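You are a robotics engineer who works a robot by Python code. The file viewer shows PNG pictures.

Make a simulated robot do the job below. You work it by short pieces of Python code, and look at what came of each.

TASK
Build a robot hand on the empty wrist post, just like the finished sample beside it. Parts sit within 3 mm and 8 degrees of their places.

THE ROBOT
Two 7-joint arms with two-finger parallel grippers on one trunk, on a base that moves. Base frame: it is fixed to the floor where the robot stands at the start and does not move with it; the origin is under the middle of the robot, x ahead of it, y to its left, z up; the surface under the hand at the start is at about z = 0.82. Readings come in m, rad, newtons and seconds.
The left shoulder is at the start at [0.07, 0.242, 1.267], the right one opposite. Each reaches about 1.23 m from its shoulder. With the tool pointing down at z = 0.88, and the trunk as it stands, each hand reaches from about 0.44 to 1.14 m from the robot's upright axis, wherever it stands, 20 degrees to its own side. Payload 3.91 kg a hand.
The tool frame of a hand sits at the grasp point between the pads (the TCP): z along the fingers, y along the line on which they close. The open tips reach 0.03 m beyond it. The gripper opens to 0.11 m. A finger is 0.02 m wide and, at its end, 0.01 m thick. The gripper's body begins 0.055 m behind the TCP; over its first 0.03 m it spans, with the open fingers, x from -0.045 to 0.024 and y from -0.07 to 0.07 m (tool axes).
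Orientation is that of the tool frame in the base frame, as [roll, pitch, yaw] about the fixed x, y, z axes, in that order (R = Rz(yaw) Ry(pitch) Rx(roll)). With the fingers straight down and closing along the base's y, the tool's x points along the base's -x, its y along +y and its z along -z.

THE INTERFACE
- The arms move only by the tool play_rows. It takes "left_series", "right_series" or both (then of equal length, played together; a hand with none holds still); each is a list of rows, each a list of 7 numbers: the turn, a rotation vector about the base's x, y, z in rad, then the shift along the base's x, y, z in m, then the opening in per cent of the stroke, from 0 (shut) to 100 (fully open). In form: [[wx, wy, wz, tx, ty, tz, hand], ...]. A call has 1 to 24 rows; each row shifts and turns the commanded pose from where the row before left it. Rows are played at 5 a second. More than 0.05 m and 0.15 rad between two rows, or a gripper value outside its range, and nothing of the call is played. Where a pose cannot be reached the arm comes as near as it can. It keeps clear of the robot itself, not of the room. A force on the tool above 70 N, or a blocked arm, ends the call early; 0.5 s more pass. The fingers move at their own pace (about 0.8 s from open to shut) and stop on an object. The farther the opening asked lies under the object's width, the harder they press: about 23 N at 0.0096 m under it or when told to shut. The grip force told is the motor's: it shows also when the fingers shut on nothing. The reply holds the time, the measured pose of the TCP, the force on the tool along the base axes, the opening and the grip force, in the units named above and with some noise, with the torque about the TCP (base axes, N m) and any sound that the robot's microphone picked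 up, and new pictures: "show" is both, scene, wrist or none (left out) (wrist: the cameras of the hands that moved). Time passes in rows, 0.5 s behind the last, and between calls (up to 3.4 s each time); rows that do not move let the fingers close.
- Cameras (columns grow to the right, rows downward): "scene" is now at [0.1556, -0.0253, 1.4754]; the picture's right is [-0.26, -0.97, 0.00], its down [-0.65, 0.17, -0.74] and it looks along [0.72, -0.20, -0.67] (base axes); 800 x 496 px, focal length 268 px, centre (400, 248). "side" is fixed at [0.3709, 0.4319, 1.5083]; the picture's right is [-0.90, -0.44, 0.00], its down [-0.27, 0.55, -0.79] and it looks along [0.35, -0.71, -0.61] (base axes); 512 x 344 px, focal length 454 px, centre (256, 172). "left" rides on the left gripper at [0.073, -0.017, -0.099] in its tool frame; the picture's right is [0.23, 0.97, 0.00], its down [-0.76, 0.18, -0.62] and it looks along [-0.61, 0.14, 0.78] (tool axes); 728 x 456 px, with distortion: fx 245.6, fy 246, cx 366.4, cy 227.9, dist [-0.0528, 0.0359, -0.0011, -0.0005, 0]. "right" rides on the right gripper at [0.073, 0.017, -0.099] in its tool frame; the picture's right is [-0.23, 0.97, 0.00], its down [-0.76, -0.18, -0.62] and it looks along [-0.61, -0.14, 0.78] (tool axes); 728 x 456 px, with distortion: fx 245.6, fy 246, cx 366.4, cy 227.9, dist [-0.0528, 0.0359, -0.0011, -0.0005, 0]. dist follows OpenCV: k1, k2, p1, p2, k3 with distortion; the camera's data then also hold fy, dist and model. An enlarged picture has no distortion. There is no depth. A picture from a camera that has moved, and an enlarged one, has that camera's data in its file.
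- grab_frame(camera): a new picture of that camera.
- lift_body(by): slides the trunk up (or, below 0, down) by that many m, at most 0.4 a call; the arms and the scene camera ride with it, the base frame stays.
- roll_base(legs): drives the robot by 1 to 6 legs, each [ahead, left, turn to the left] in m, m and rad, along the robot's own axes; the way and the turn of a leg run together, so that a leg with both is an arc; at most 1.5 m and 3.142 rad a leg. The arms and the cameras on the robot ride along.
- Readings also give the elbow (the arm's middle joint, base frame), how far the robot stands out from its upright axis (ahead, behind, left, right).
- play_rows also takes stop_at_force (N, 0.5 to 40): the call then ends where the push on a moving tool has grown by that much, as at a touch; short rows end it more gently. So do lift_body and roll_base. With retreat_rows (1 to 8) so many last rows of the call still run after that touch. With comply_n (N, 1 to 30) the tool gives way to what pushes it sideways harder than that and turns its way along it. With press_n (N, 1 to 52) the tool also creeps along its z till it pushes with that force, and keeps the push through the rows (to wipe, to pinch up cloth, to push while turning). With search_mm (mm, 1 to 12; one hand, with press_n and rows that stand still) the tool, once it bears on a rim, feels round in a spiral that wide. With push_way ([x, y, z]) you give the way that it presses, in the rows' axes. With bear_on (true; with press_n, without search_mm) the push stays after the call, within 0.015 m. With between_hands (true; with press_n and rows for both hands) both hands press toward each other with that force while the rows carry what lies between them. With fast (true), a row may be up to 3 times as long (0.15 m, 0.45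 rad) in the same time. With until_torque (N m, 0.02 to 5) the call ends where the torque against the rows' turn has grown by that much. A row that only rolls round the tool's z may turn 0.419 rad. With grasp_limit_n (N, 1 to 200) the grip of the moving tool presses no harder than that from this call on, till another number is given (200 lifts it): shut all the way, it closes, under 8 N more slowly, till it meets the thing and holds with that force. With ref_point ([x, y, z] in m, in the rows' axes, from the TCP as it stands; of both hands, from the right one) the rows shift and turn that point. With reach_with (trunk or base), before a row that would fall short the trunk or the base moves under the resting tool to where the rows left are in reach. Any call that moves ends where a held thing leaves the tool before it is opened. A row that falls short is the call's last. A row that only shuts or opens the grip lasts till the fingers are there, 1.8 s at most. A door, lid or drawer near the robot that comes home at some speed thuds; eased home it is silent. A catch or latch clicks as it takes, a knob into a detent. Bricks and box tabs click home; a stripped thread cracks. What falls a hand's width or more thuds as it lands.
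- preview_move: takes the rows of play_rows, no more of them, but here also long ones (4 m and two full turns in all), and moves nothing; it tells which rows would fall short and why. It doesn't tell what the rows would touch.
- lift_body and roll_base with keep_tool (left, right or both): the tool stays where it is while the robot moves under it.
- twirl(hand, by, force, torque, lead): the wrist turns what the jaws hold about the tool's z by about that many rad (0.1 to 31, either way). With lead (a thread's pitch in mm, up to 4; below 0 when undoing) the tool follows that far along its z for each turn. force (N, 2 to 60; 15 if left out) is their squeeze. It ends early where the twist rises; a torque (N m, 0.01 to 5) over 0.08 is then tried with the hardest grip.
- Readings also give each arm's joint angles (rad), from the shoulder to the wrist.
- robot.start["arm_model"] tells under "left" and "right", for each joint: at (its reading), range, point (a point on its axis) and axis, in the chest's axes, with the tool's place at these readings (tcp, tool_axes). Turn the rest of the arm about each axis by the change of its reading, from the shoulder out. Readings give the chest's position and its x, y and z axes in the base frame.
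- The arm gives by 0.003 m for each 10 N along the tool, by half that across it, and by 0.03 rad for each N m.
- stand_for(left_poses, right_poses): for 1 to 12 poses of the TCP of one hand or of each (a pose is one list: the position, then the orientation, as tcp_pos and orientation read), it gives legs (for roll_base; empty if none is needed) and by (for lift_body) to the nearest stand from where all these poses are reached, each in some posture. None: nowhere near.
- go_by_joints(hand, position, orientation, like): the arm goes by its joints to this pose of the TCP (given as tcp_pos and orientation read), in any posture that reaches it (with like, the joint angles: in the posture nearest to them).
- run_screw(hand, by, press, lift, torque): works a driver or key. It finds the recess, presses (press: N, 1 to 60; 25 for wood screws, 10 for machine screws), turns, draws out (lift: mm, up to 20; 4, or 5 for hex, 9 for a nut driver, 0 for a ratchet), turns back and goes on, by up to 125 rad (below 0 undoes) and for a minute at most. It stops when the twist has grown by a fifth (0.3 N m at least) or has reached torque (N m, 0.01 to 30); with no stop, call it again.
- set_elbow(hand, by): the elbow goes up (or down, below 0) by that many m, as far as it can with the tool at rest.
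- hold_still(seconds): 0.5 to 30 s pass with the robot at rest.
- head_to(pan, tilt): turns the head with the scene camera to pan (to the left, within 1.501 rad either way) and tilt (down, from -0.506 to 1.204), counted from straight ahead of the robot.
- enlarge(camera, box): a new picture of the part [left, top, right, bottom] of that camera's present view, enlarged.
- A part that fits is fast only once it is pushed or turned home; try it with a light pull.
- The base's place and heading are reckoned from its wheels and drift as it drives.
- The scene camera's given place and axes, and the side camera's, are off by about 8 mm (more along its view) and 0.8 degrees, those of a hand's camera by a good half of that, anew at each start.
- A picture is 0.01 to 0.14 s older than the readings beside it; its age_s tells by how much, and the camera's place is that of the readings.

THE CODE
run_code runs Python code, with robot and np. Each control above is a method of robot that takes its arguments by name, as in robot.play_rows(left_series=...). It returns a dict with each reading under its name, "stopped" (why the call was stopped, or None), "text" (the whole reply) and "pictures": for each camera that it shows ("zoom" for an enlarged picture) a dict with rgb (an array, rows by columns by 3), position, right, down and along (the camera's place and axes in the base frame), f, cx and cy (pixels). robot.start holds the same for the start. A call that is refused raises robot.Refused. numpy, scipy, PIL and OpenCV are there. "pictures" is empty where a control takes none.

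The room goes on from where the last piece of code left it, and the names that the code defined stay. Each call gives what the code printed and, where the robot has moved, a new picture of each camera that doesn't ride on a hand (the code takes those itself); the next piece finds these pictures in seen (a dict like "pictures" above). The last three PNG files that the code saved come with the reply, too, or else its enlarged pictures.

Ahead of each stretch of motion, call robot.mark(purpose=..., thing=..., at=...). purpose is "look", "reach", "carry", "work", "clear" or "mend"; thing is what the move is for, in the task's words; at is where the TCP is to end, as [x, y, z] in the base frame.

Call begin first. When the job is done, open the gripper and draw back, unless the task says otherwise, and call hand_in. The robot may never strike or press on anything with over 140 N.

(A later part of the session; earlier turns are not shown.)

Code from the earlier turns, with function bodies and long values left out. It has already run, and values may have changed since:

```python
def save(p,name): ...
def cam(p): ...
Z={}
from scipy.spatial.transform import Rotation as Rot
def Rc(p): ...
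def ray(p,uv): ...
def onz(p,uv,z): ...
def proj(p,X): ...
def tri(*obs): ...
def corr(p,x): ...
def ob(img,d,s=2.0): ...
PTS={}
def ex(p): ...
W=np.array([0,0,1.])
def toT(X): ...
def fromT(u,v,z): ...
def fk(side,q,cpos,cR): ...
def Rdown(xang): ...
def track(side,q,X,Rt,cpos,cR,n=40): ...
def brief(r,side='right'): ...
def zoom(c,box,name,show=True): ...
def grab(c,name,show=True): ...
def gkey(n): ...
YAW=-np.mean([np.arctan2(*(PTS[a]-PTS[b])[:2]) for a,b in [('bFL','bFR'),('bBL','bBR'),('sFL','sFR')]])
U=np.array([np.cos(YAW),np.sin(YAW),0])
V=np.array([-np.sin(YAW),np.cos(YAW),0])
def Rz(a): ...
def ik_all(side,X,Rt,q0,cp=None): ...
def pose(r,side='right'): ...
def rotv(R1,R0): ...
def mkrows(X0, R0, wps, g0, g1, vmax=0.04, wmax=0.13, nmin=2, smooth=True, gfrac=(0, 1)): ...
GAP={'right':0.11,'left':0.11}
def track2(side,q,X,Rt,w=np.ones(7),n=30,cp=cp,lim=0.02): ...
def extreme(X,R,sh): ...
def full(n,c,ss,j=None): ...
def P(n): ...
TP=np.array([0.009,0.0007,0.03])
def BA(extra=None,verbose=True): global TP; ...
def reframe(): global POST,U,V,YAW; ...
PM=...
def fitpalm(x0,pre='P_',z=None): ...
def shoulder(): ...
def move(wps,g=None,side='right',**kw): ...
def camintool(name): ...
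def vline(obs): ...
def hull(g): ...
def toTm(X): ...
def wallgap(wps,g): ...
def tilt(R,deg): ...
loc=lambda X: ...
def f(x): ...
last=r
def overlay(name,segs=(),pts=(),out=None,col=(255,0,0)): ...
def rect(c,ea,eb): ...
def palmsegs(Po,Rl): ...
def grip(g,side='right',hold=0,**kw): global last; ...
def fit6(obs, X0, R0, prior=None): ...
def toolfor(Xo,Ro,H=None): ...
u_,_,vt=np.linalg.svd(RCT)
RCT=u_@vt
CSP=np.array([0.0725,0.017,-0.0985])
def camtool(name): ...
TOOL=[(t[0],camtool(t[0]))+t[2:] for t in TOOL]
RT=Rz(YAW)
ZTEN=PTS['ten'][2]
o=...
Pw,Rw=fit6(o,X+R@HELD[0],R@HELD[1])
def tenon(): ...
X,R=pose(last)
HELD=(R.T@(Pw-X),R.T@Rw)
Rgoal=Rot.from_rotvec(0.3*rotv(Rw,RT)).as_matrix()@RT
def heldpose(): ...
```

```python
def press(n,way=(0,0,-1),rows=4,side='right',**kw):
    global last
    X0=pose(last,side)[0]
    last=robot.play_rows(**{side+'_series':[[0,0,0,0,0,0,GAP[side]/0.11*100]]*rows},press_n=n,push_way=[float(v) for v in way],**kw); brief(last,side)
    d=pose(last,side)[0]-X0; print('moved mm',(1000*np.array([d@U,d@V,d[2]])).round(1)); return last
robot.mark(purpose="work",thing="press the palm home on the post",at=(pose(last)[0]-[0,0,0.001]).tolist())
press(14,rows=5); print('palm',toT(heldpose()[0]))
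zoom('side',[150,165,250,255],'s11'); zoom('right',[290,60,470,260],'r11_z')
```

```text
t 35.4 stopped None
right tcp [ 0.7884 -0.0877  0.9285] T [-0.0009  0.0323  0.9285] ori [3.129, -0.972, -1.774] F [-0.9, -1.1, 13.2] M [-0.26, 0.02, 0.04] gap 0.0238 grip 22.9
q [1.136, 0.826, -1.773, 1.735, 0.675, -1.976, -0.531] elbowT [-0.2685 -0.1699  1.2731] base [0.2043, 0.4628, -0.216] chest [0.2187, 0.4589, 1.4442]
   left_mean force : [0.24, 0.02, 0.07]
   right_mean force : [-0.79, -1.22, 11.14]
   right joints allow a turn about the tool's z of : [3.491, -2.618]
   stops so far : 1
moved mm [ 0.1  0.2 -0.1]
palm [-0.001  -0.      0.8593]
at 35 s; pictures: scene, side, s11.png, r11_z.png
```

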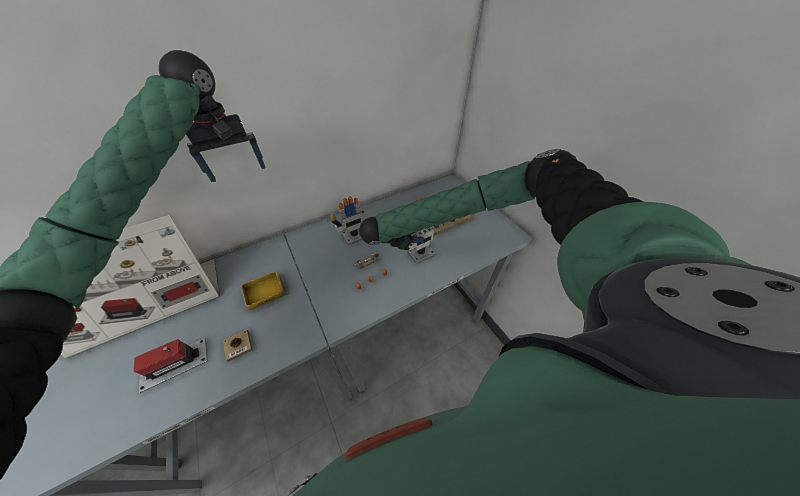

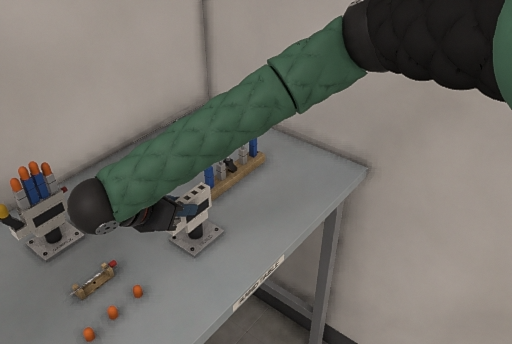

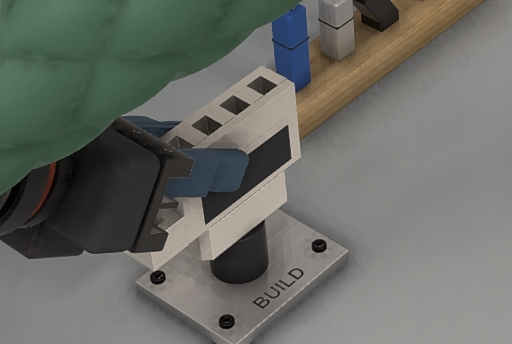

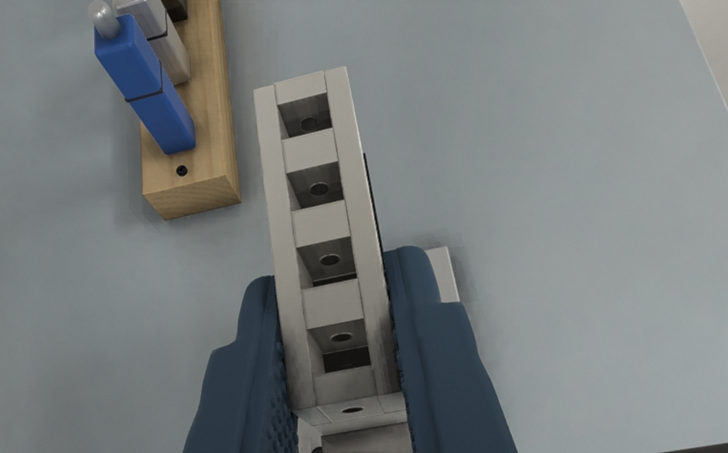

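```python
zoom('side',[160,178,240,235],'s11b')
for k in ['wBL','wBR','pBL','pBR','pTL','pTR','tBL','tTL','pinend','ten','bFL','sFL']: print(k,toT(PTS[k]))
def circ(c,r,e1=None,e2=None,n=32):
    e1=U if e1 is None else e1; e2=V if e2 is None else e2
    q=[c+r*(np.cos(a)*e1+np.sin(a)*e2) for a in np.linspace(0,2*np.pi,n+1)]; return list(zip(q[:-1],q[1:]))
overlay('s_post',circ(fromT(0,0,0.8585),0.0155)+tenon(),out='o1')
Pw,Rw=heldpose()
overlay('s11b',palmsegs(Pw,Rw)+rect(Pw,.012*Rw[:,0],.028*Rw[:,1]),out='o2')
overlay('r6_post',circ(fromT(0,0,0.8585),0.0155)+tenon(),out='o3')
```

```text
wBL [0.2083 0.2191 0.8591]
wBR [0.2076 0.163  0.8595]
pBL [0.2089 0.2332 0.881 ]
pBR [0.2082 0.149  0.8816]
pTL [0.209  0.2323 0.9321]
pTR [0.208  0.1483 0.9331]
tBL [0.208  0.2566 0.8815]
tTL [0.2087 0.2565 0.9003]
pinend [0.22   0.1359 0.9238]
ten [-0.     -0.0003  0.878 ]
bFL [-0.026  0.036  0.829]
sFL [0.1938 0.2264 0.829 ]
at 35 s; pictures: o1.png, o2.png, o3.png
```

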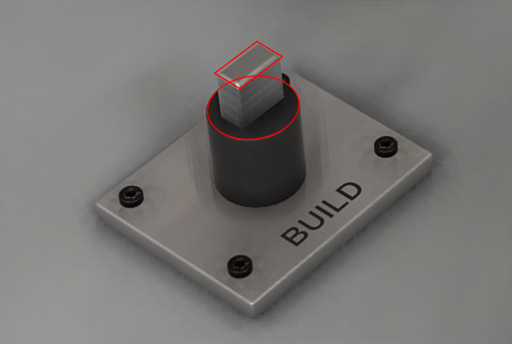

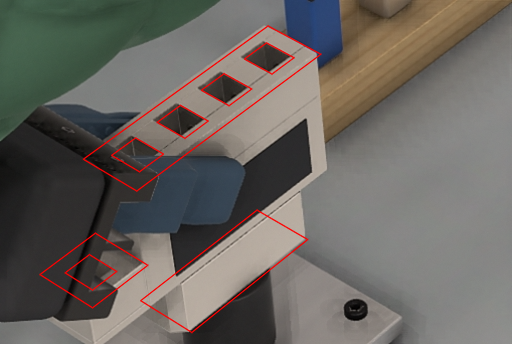

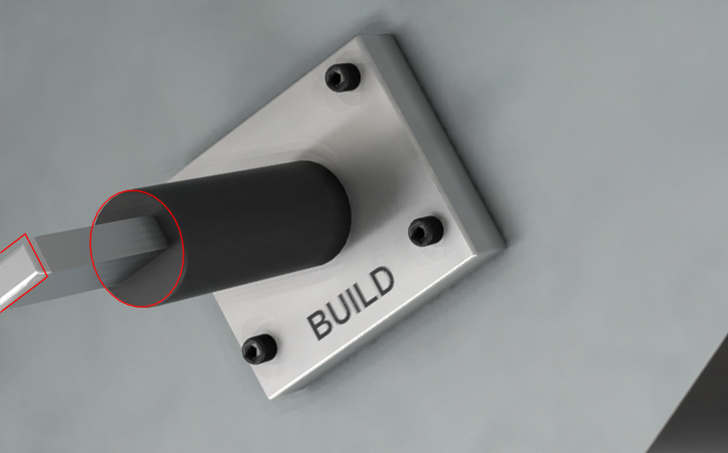

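```python
NC=[0]
def truepose(side='right'):
    NC[0]+=1; n='t%d'%NC[0]; grab(side,n,False); return camtool(n)
def tmove(wps,g=None,**kw):
    Xt,Rt=truepose(); X,R=pose(last); dR=R@Rt.T
    r=move([(np.array(a)-Xt+X,dR@b) for a,b in wps],g,**kw)
    Xt,Rt=truepose(); d=Xt-wps[-1][0]
    print('TRUE T',toT(Xt),'err',(1000*np.array([d@U,d@V,d[2]])).round(1),np.degrees(RT.T@rotv(Rt,wps[-1][1])).round(2))
    return r
RD=Rdown(YAW-np.pi/2)
for k in ['f1','f2','f3','f4','f5','rs','rFL']: print(k,toT(PTS[k]))
robot.mark(purpose="clear",thing="palm",at=(pose(last)[0]+[0,0,0.045]).tolist())
grip(0.038)
Xt,Rt=truepose()
Xg=fromT(toT(PTS['f3'])[0],toT(PTS['f3'])[1]-0.004,0.887)
robot.mark(purpose="reach",thing="thumb",at=Xg.tolist())
tmove([(Xt+[0,0,0.045],Rt),(fromT(0.02,-0.04,0.99),tilt(RD,30)),(Xg+[0,0,0.06]+0.01*V,RD),(Xg+[0,0,0.035],RD),(Xg,RD)],g=0.034,vmax=0.035,wmax=0.12,hold=2)
grab('right','r12'); zoom('right',[280,110,460,290],'r12_z'); zoom('side',[150,130,280,255],'s12')
```

```text
f1 [ 0.0697 -0.12    0.9081]
f2 [ 0.0698 -0.1598  0.8938]
f3 [ 0.0698 -0.186   0.8902]
f4 [ 0.0698 -0.2399  0.8938]
f5 [ 0.0699 -0.28    0.9078]
rs [ 0.0699 -0.102   0.8417]
rFL [ 0.0499 -0.095   0.84  ]
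t 37.6 stopped None
right tcp [ 0.788  -0.0884  0.9287] T [-0.0012  0.0315  0.9287] ori [3.126, -0.968, -1.775] F [0.1, -0.3, 0.4] M [-0.01, -0.01, 0.01] gap 0.0375 grip 0.1
q [1.136, 0.829, -1.772, 1.74, 0.677, -1.976, -0.531] elbowT [-0.2699 -0.1712  1.2753] base [0.2043, 0.4628, -0.216] chest [0.2207, 0.4572, 1.4447]
   left_mean force : [0.15, -0.03, -0.13]
   right_mean force : [0.12, 0.04, -0.19]
   right joints allow a turn about the tool's z of : [3.491, -2.618]
   stops so far : 1
t 41.0 stopped None
right tcp [ 0.8126 -0.3207  0.8805] T [ 0.0708 -0.1907  0.8805] ori [-3.136, -0.003, -1.78] F [0.1, 0.5, 0.1] M [0.02, -0.01, -0.01] gap 0.0337 grip 0.0
q [1.047, 1.1, -1.522, 1.333, 1.419, -1.096, -1.318] elbowT [-0.3792 -0.2609  1.3092] base [0.2043, 0.4628, -0.216] chest [0.2196, 0.4547, 1.4464]
   left_mean force : [0.2, -0.09, 0.18]
   right_mean force : [0.07, 0.02, 0.1]
   right joints allow a turn about the tool's z of : [4.363, -1.571]
   stops so far : 1
err mm (u,v,z) [ 2.1 -0.7 -6.9] rot err deg [-0.03 -0.22 -0.05] rows 15
TRUE T [ 0.0696 -0.1907  0.8797] err [-0.2 -0.7 -7.3] [-0.09 -0.23 -0.16]
at 41 s; pictures: scene, side, r12.png, r12_z.png, s12.png
```

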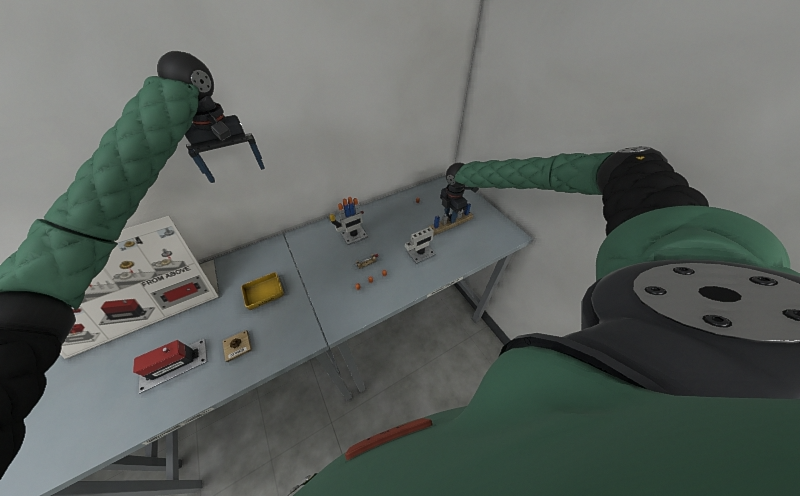

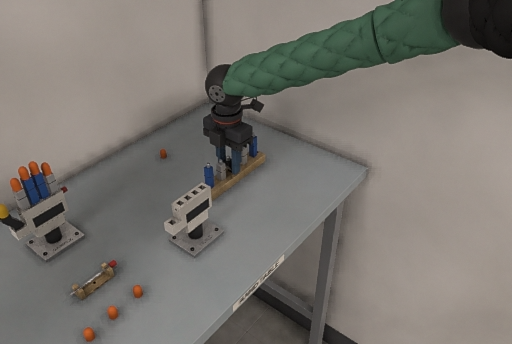

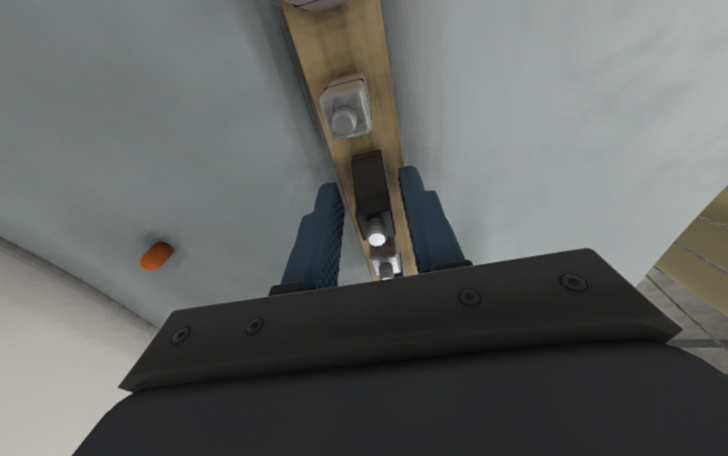

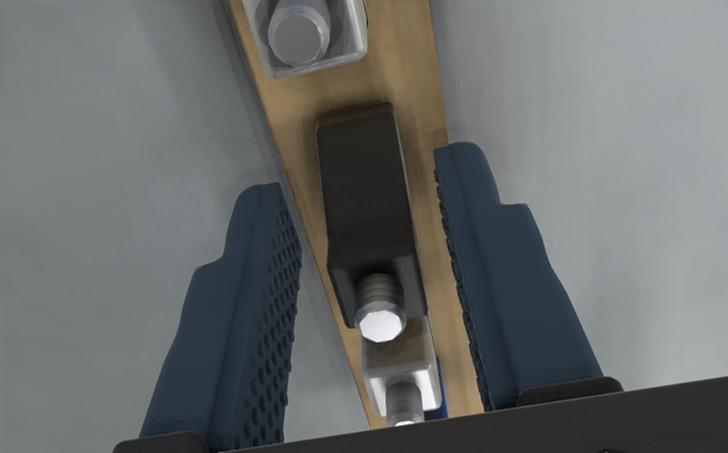

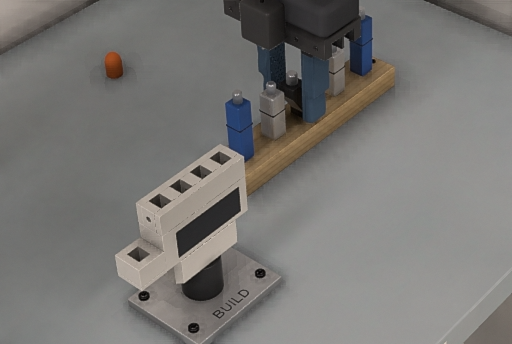

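```python
Xt,Rt=truepose()
print('thumb peg',toT(onz(P('r12_z'),(381,327),PTS['f3'][2])),'f4',toT(onz(P('r12_z'),(295,44),PTS['f4'][2])),'tool',toT(Xt))
for uv,z in [((317,118),0.842),((393,102),0.842),((331,267),0.878),((416,252),0.878),((347,328),0.878),((428,314),0.878)]: print(uv,toT(onz(P('r12_z'),uv,z)))
for sy,uv in [(-1,(279,182)),(1,(434,150))]: print(proj(P('r12_z'),Xt+Rt@np.array([TP[0],sy*(0.0337/2+TP[1]),TP[2]])),uv)
zoom('side',[160,178,240,235],'s12b',False); PW,PR=fromT(0,0,0.859),RT; overlay('s12b',palmsegs(PW,PR))
```

```text
thumb peg [ 0.0678 -0.1865  0.8902] f4 [ 0.0684 -0.2398  0.8938] tool [ 0.0696 -0.1907  0.8797]
(317, 118) [ 0.0763 -0.2092  0.842 ]
(393, 102) [ 0.0589 -0.209   0.842 ]
(331, 267) [ 0.076  -0.1934  0.878 ]
(416, 252) [ 0.0592 -0.1932  0.878 ]
(347, 328) [ 0.0767 -0.1771  0.878 ]
(428, 314) [ 0.0593 -0.1771  0.878 ]
[[279.3873 180.9287]] (279, 182)
[[432.06   149.0459]] (434, 150)
at 41 s; pictures: s12b.png
```

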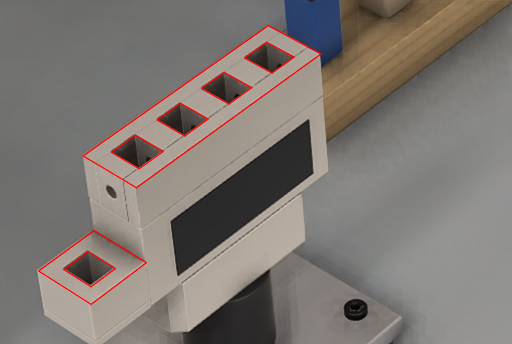

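```python
def shift(du=0,dv=0,dz=0,g=None,n=1,hold=0,rot=(0,0,0),side='right',**kw):
    global last
    g0=GAP[side]; g=g0 if g is None else g; d=(du*U+dv*V+dz*W)/n; w=RT@np.radians(np.array(rot,float))/n
    rows=[[*map(float,w),*map(float,d),float(g/0.11*100)]]*n+[[0,0,0,0,0,0,float(g/0.11*100)]]*hold
    X0=pose(last,side)[0]; last=robot.play_rows(**{side+'_series':rows},**kw); GAP[side]=g; brief(last,side)
    d=pose(last,side)[0]-X0; print('moved mm',(1000*np.array([d@U,d@V,d[2]])).round(1)); return last
r=shift(du=-0.0016,g=0.0,hold=3)
zoom('right',[280,110,460,290],'r13_z')
F=np.array(r['right_mean force']); print('F uvz',F@U,F@V,F[2])
```

```text
t 41.9 stopped None
right tcp [ 0.8107 -0.3198  0.8821] T [ 0.0688 -0.1902  0.8821] ori [-3.136, -0.001, -1.78] F [-0.2, -0.4, 1.7] M [-0.04, 0.01, -0.01] gap 0.017 grip 23.1
q [1.045, 1.103, -1.52, 1.339, 1.421, -1.098, -1.314] elbowT [-0.3845 -0.2592  1.3095] base [0.2043, 0.4628, -0.216] chest [0.2196, 0.455, 1.4465]
   left_mean force : [-0.06, 0.25, -0.28]
   right_mean force : [0.43, -0.07, 1.66]
   right joints allow a turn about the tool's z of : [4.363, -1.571]
   stops so far : 1
moved mm [-2.   0.5  1.6]
F uvz 0.4351925584264995 0.02018507097331583 1.66
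at 42 s; pictures: scene, side, r13_z.png
```

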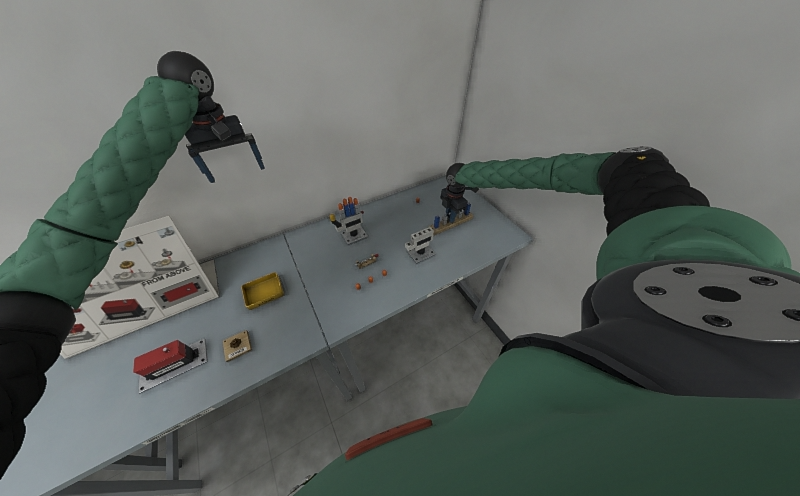

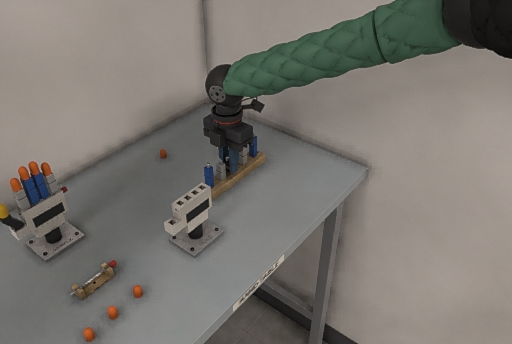

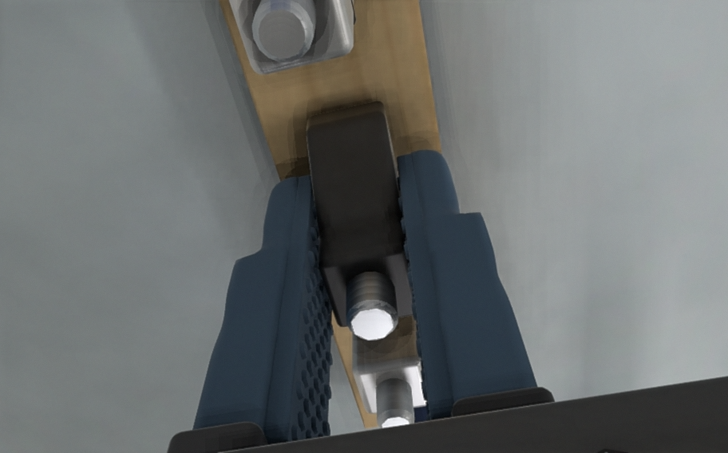

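```python
Xt,Rt=truepose()
pegT=onz(P('r13_z'),(373,324),PTS['f3'][2]); print(toT(pegT),toT(Xt))
base=pegT-0.014*V; base[2]=0.840; base+=U*((Xt-base)@U)
HELD=(Rt.T@(base-Xt),Rt.T@RT); print(HELD[0])
SOCKT=fromT(0,0.0553,0.9005)
robot.mark(purpose="carry",thing="thumb into the palm's side socket",at=toolfor(SOCKT,RT)[0].tolist())
tmove([toolfor(base+[0,0,0.04],RT),toolfor(fromT(0.045,-0.15,0.945),RT),toolfor(fromT(0.01,-0.04,0.972),RT),toolfor(fromT(0,0.05,0.968),RT),toolfor(SOCKT+[0,0,0.05],RT),toolfor(SOCKT+[0,0,0.028],RT)],vmax=0.03,hold=2)
zoom('right',[280,90,460,270],'r14_z'); zoom('side',[135,170,215,240],'s14'); zoom('scene',[380,205,440,265],'c14')
```

```text
[ 0.0691 -0.1866  0.8902] [ 0.0694 -0.1913  0.8814]
[0.0092 0.0001 0.0414]
t 45.5 stopped None
right tcp [ 0.795  -0.0537  0.9721] T [-0.0015  0.0669  0.9721] ori [-3.136, -0.001, -1.78] F [-0.4, 0.2, -0.2] M [-0.02, 0.01, 0.01] gap 0.017 grip 22.9
q [1.105, 1.077, -1.524, 1.869, 1.232, -1.285, -0.747] elbowT [-0.3629 -0.2572  1.3213] base [0.2043, 0.4628, -0.216] chest [0.2181, 0.4556, 1.4477]
   left_mean force : [0.13, 0.12, -0.48]
   right_mean force : [-0.06, 0.11, -0.44]
   right joints allow a turn about the tool's z of : [3.84, -2.269]
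   stops so far : 1
err mm (u,v,z) [-0.8  1.2  1.5] rot err deg [-0. -0. -0.] rows 16
TRUE T [-0.0014  0.067   0.9713] err [-1.4  2.4  1.3] [-0.06 -0.08 -0.01]
at 46 s; pictures: scene, side, r14_z.png, s14.png, c14.png
```

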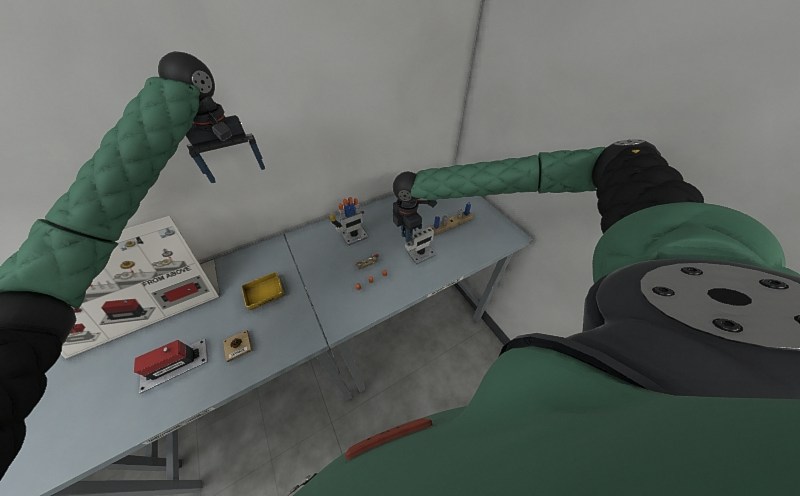

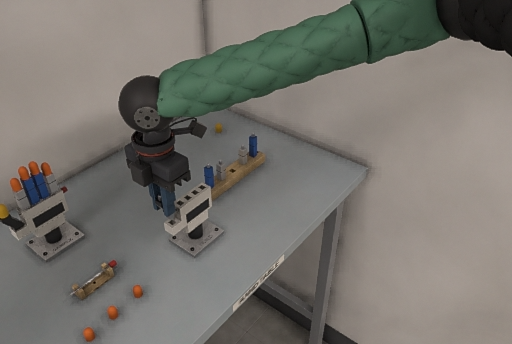

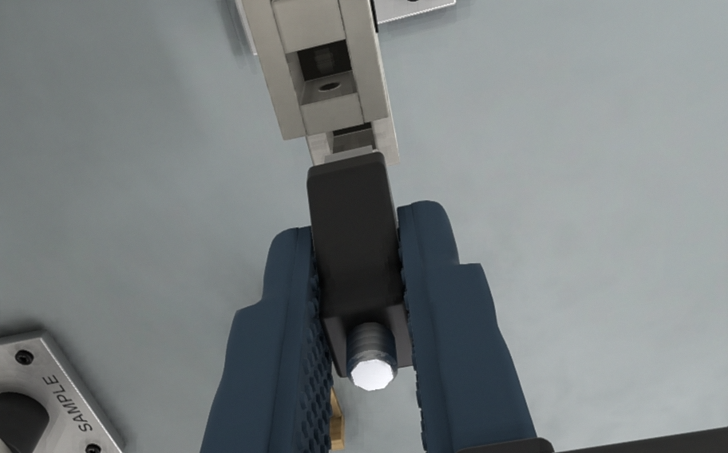

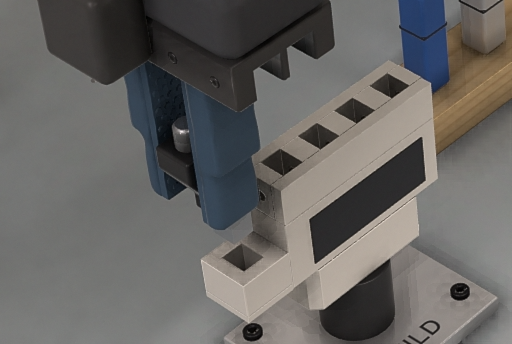

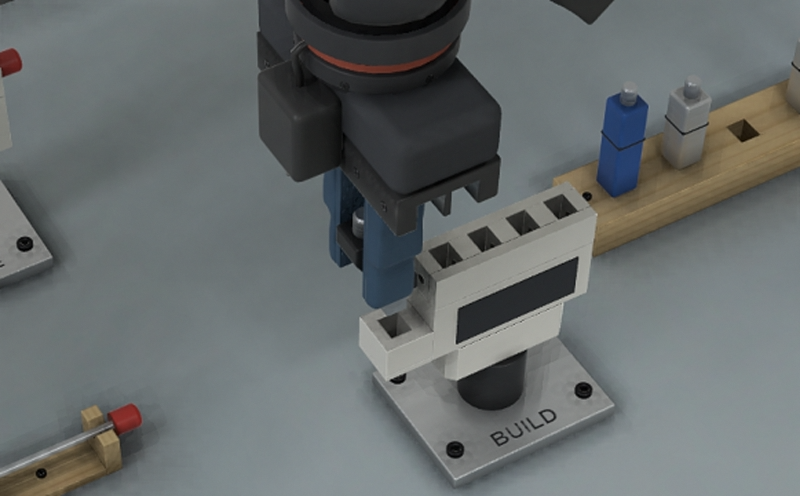

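```python
zoom('right',[325,105,415,180],'r14_y'); zoom('right',[300,0,420,130],'r14_x')
Pw,Rw=HELD and (lambda X,R:(X+R@HELD[0],R@HELD[1]))(*truepose())
print(toT(Pw))
overlay('r14_y',palmsegs(PW,PR)+rect(Pw,.0085*U,.0085*V)+rect(Pw-0.016*W,.006*U,.005*V),out='o1')
```

```text
[-0.0013  0.0576  0.9299]
at 46 s; pictures: r14_y.png, r14_x.png, o1.png
```

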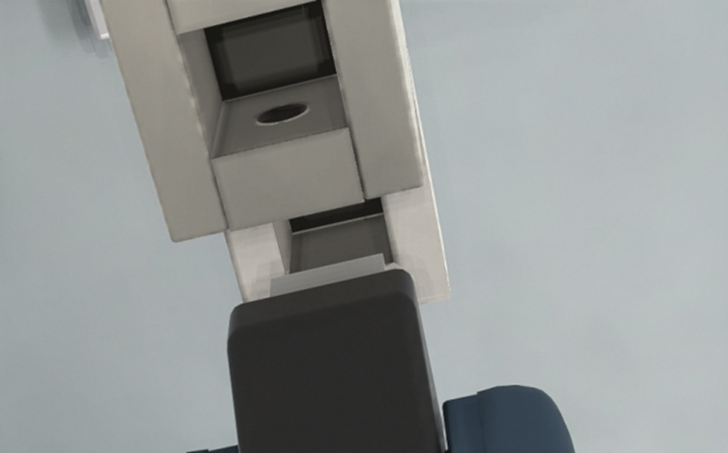

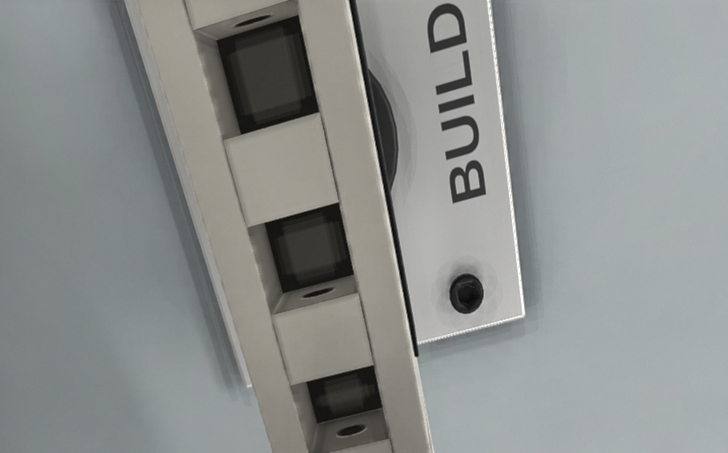

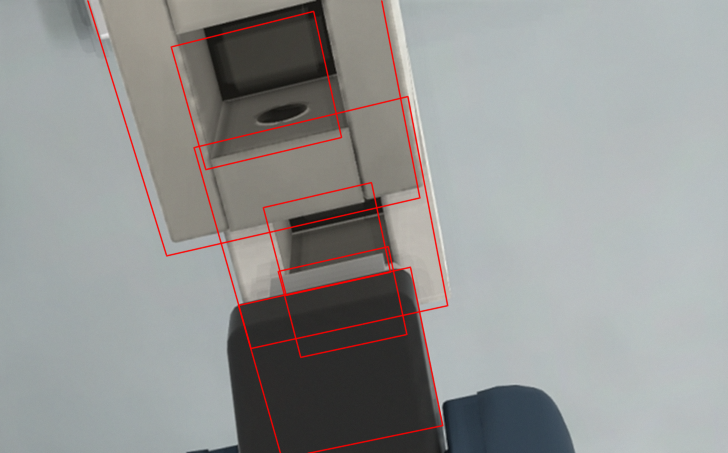

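```python
h=.0735;sa=.00625
o=[('r14_y',(.012,.042,h),(172,242),3),('r14_y',(-.012,.042,h),(423,187),3),('r14_y',(sa,.02475,h),(177,34),3),('r14_y',(sa,.03525,h),(212,158),3),('r14_y',(-sa,.03525,h),(349,126),3),('r14_y',(-.012,.066,.0415),(451,297),3),
('r14_x',(sa,-.01525,h),(193,32),2),('r14_x',(sa,-.00475,h),(224,140),2),('r14_x',(-sa,-.00475,h),(320,114),2),('r14_x',(sa,.00475,h),(248,227),2),('r14_x',(-sa,.00475,h),(339,203),2),('r14_x',(sa,.01525,h),(272,315),2),('r14_x',(-sa,.01525,h),(358,292),2),('r14_x',(sa,.02475,h),(290,385),2),('r14_x',(-sa,.02475,h),(374,365),2),
('r14_x',(-.026,.036,-.030),(466,293),2),('r14_x',(-.040,.045,-.0325),(525,316),3)]
Pl,Rl_=fit6(o,PW,PR,prior=[.003,.003,.003,.005,.005,.01]); print(toT(Pl),np.degrees(RT.T@rotv(Rl_,RT)))
print('socket',toT(Pl+Rl_@np.array([0,.0553,.0415])))
for L in(0.012,0.014,0.016,0.018):
    a,b=[toT(onz(P('r14_y'),uv,Pw[2]-L)) for uv in[(270,280),(384,254)]]; print(L,(a+b)/2,np.linalg.norm(a-b))
a,b=[toT(onz(P('r14_y'),uv,Pw[2])) for uv in[(233,307),(412,269)]]; print('shoulder',(a+b)/2,np.linalg.norm(a-b))
```

```text
fit d mm [-0.99 -0.75 -0.5 ] deg [-0.21  0.03 -0.18] sd [0.24 0.21 0.42] [0.16 0.18 0.18] res [-0.1  0.6  0.8 -0.2  0.2  0.  -0.2 -0.2 -0.5 -0.2 -0.  -0.5  0.6 -0.1  0.   0.2 -0.5 -0.7  0.   0.5 -0.3 -0.  -0.1 -0.2 -0.2  0.1  0.6  0.1 -0.4
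 -0.   0.1  0.4  0.2  0.6 -0.3 -0.2 -0.2 -0.7  0.1 -0.3]
[-0.0008 -0.0009  0.8585] [-0.215  -0.0139 -0.1762]
socket [-0.0007  0.0545  0.8998]
0.012 [-0.0009  0.0519  0.9179] 0.012167939237635332
0.014 [-0.0007  0.0526  0.9159] 0.012331582062244112
0.016 [-0.0005  0.0534  0.9139] 0.012495224886852787
0.018 [-0.0003  0.0541  0.9119] 0.012658867711461677
shoulder [-0.0011  0.0493  0.9299] 0.017680568717211635
at 46 s; pictures: none, as the robot has not moved
```

```python
def rel(steps,g=None,hold=0,side='right',**kw):
    # steps: list of (du,dv,dz) per row, in m
    global last
    g=GAP[side] if g is None else g
    rows=[[0,0,0,*map(float,s[0]*U+s[1]*V+s[2]*W),float(g/0.11*100)] for s in steps]+[[0,0,0,0,0,0,float(g/0.11*100)]]*hold
    X0=pose(last,side)[0]; last=robot.play_rows(**{side+'_series':rows},**kw); GAP[side]=g; brief(last,side)
    d=pose(last,side)[0]-X0; F=np.array(last[side+'_wrist_force']); print('moved mm',(1000*np.array([d@U,d@V,d[2]])).round(1),'F uvz',np.round([F@U,F@V,F[2]],1)); return last
r=rel([(0.0003,-0.0031,-0.004)]+[(0,0,-0.0046)]*6,stop_at_force=6)
zoom('right',[280,90,460,270],'r15_z'); zoom('side',[135,170,215,240],'s15')
```

```text
t 47.3 stopped None
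right tcp [ 0.7942 -0.0565  0.9431] T [-0.0017  0.064   0.9431] ori [-3.138, -0.006, -1.78] F [-0.2, 0.1, 3.3] M [-0.15, 0.05, -0.03] gap 0.017 grip 23.0
q [1.072, 1.059, -1.532, 1.834, 1.204, -1.251, -0.752] elbowT [-0.3646 -0.2469  1.3094] base [0.2043, 0.4628, -0.216] chest [0.2179, 0.4557, 1.4478]
   right joints allow a turn about the tool's z of : [3.84, -2.269]
   heard : snap
   stops so far : 1
moved mm [ -0.2  -2.9 -29. ] F uvz [-0.2  0.1  3.3]
at 47 s; pictures: scene, side, r15_z.png, s15.png
```

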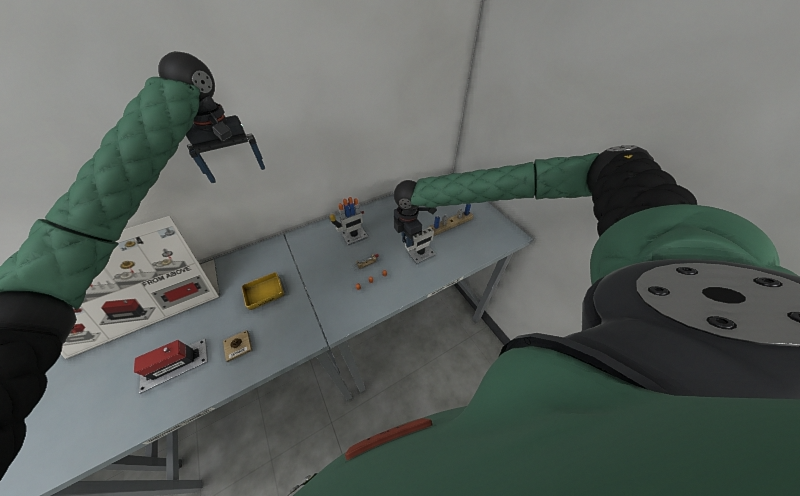

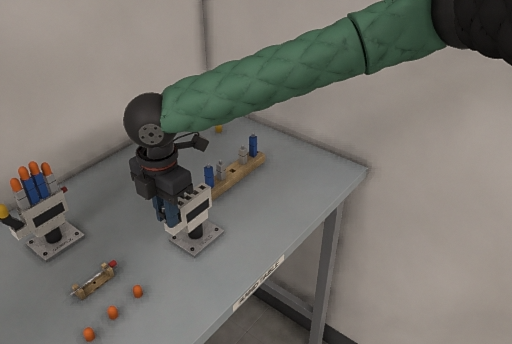

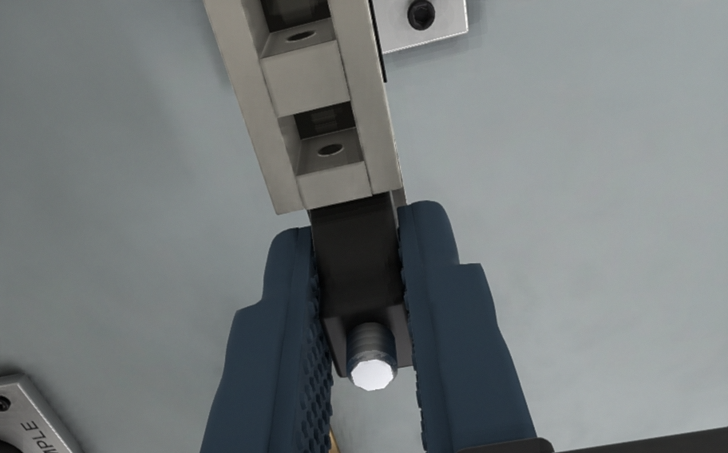

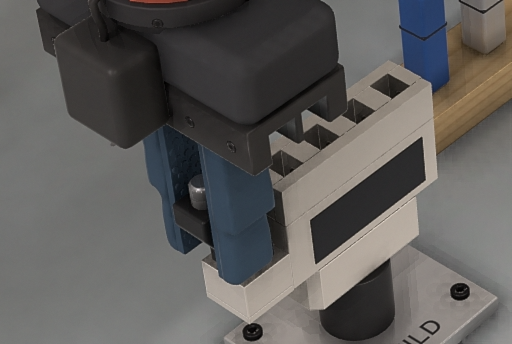

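```python
robot.mark(purpose="clear",thing="thumb",at=(pose(last)[0]+[0,0,0.045]).tolist())
grip(0.033)
Xt,Rt=truepose()
Xg=fromT(0.0685,-0.1600,0.888)
robot.mark(purpose="reach",thing="grey finger",at=Xg.tolist())
tmove([(Xt+[0,0,0.042],RD),(fromT(0.02,0.0,0.99),RD),(Xg+[0,0,0.065]+0.01*V,RD),(Xg+[0,0,0.04],RD),(Xg,RD)],g=0.032,vmax=0.035,hold=2)
zoom('right',[280,110,460,290],'r16_z'); zoom('side',[150,130,280,255],'s16')
```

```text
t 47.9 stopped None
right tcp [ 0.7943 -0.0566  0.9387] T [-0.0016  0.064   0.9387] ori [-3.134, 0.004, -1.78] F [-0.2, 0.8, 0.8] M [-0.02, 0.03, 0.03] gap 0.0333 grip 0.1
q [1.068, 1.063, -1.531, 1.836, 1.204, -1.243, -0.754] elbowT [-0.3626 -0.2466  1.3077] base [0.2043, 0.4628, -0.216] chest [0.2182, 0.4551, 1.4476]
   left_mean force : [0.19, 0.18, 0.31]
   right_mean force : [0.01, -0.02, 2.07]
   right joints allow a turn about the tool's z of : [3.84, -2.269]
   stops so far : 1
t 50.8 stopped None
right tcp [ 0.8143 -0.2916  0.8903] T [ 0.0665 -0.1619  0.8903] ori [-3.141, 0.003, -1.78] F [-0.5, 0.2, 0.2] M [0.04, -0.01, 0.01] gap 0.0325 grip 0.0
q [1.056, 1.103, -1.52, 1.398, 1.398, -1.121, -1.255] elbowT [-0.381  -0.2603  1.3076] base [0.2043, 0.4628, -0.216] chest [0.2182, 0.4536, 1.4426]
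   left_mean force : [0.01, 0.11, -0.07]
   right_mean force : [0.31, -0.2, -0.4]
   right joints allow a turn about the tool's z of : [4.189, -1.745]
   stops so far : 1
err mm (u,v,z) [-2.2 -1.4  2.4] rot err deg [0.06 0.06 0.01] rows 13
TRUE T [ 0.0667 -0.1609  0.889 ] err [-1.8 -0.9  1. ] [ 0.16  0.08 -0.02]
at 51 s; pictures: scene, side, r16_z.png, s16.png
```

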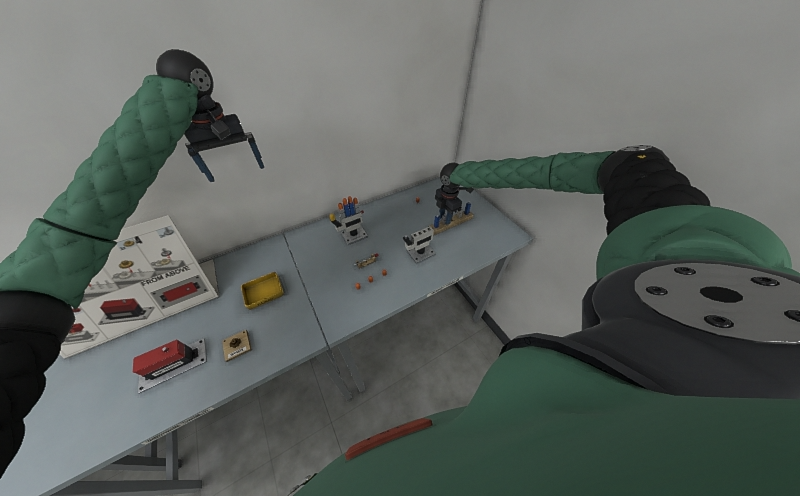

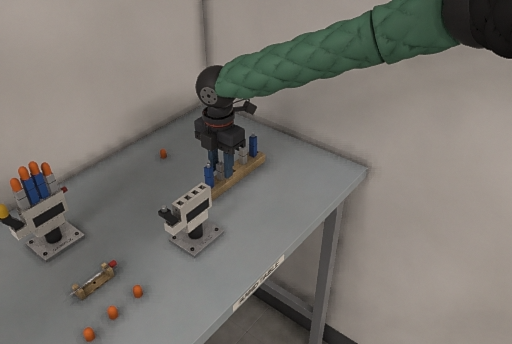

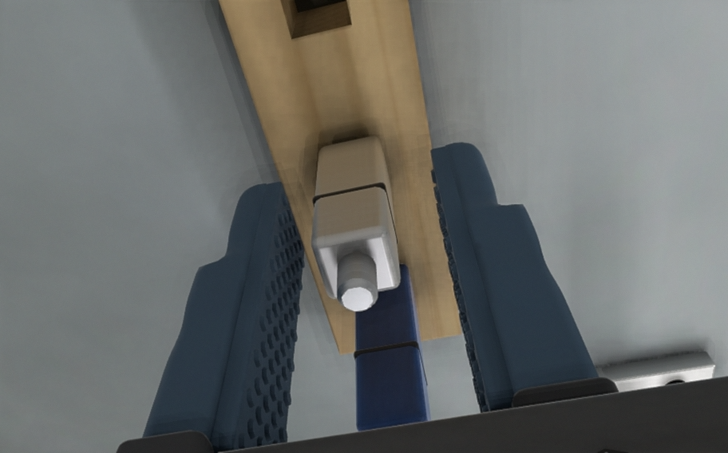

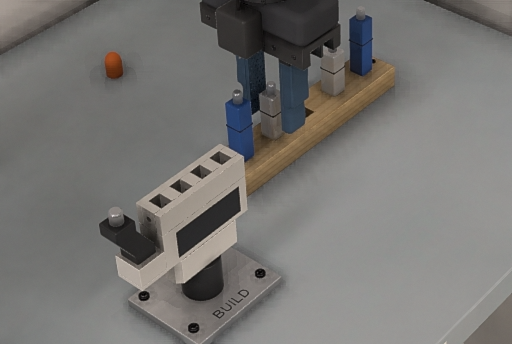

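```python
Xt,Rt=truepose()
peg=onz(P('r16_z'),(356,299),0.8938); d=peg-Xt; print(toT(peg),toT(Xt),d@U,d@V)
for uv,z in [((318,147),0.841),((380,136),0.841),((313,200),0.863),((385,185),0.863)]: print(uv,toT(onz(P('r16_z'),uv,z)))
r=shift(du=float(d@U),dv=float(d@V),g=0.0,hold=3)
F=np.array(r['right_mean force']); print('F uvz',F@U,F@V,F[2])
zoom('right',[280,110,460,290],'r17_z')
```

```text
[ 0.069  -0.1597  0.8938] [ 0.0667 -0.1609  0.889 ] 0.0022395635476309523 0.001129952833959463
(318, 147) [ 0.0765 -0.1677  0.841 ]
(380, 136) [ 0.0608 -0.1671  0.841 ]
(313, 200) [ 0.0774 -0.1655  0.863 ]
(385, 185) [ 0.0608 -0.1655  0.863 ]
t 51.6 stopped None
right tcp [ 0.8188 -0.2906  0.8902] T [ 0.0707 -0.16    0.8902] ori [3.136, 0.004, -1.781] F [-2.0, -0.7, -0.4] M [-0.01, 0.18, 0.0] gap 0.0153 grip 22.9
q [1.058, 1.094, -1.518, 1.386, 1.401, -1.126, -1.26] elbowT [-0.3783 -0.2595  1.3072] base [0.2043, 0.4628, -0.216] chest [0.2183, 0.4535, 1.4426]
   left_mean force : [-0.19, -0.11, -0.07]
   right_mean force : [-1.23, -0.49, 0.18]
   right joints allow a turn about the tool's z of : [4.189, -1.745]
   stops so far : 1
moved mm [ 4.2  1.9 -0.1]
F uvz -1.102504269403933 -0.7331332320568339 0.18
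at 52 s; pictures: scene, side, r17_z.png
```

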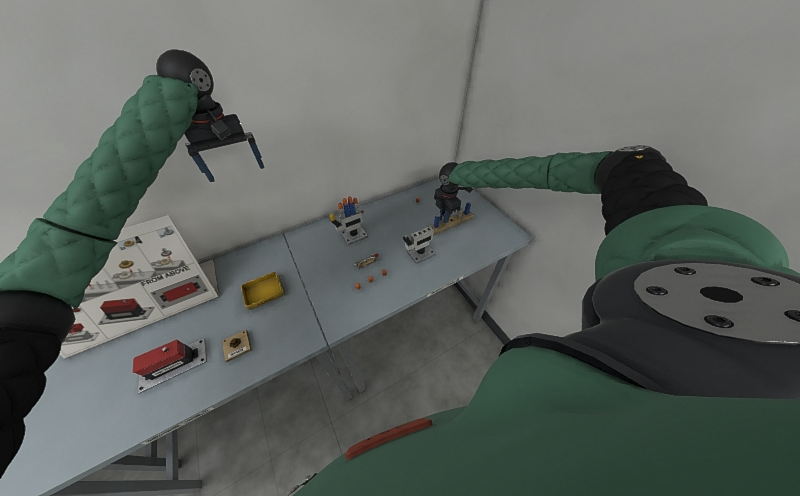

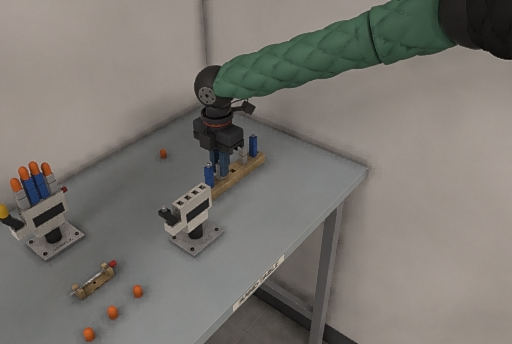

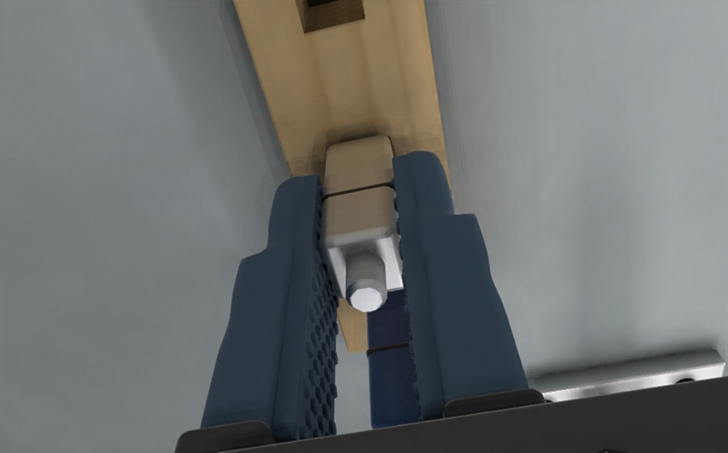

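```python
ZP=0.9325
def carry_finger(img,uv,zpeg,b,name,via=None):
    global HELD
    Xt,Rt=truepose(); peg=onz(P(img),uv,zpeg); base=peg.copy(); base[2]=0.840
    HELD=(Rt.T@(base-Xt),Rt.T@RT); print('held',HELD[0])
    S=fromT(-0.0005,b-0.0007,ZP); t=toT(base)
    robot.mark(purpose="carry",thing=name+" into the palm",at=toolfor(S,RT)[0].tolist())
    wps=[base+[0,0,0.04]]+(via or [fromT(0.035,(t[1]-0.05)/2,0.945),fromT(0.004,-0.055,0.966)])+[S+[0,0,0.030]-0.008*V,S+[0,0,0.025]]
    return tmove([toolfor(w,RT) for w in wps],vmax=0.03,hold=2)
carry_finger('r17_z',(367,299),0.8938,0.03,"grey finger")
zoom('right',[300,60,440,200],'r18_z'); zoom('side',[150,160,230,217],'s18'); zoom('right',[280,110,460,290],'r18_y')
```

```text
held [-0.0011 -0.0004  0.0485]
t 54.4 stopped None
right tcp [ 0.7888 -0.0921  1.0054] T [0.0004 0.0281 1.0054] ori [3.14, 0.003, -1.778] F [0.1, 0.1, -0.4] M [0.01, -0.05, -0.01] gap 0.0153 grip 22.9
q [1.152, 1.14, -1.513, 1.88, 1.295, -1.311, -0.813] elbowT [-0.3882 -0.2726  1.3391] base [0.2043, 0.4628, -0.216] chest [0.2178, 0.456, 1.4406]
   left_mean force : [-0.18, 0.31, -0.02]
   right_mean force : [0.14, -0.15, -0.54]
   right joints allow a turn about the tool's z of : [3.84, -2.094]
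   stops so far : 1
err mm (u,v,z) [ 1.4 -1.2 -2.3] rot err deg [-0.1  -0.21  0.17] rows 13
TRUE T [0.0018 0.029  1.0043] err [ 2.5  0.9 -1.7] [ 0.01 -0.22 -0.01]
at 54 s; pictures: scene, side, r18_z.png, s18.png, r18_y.png
```

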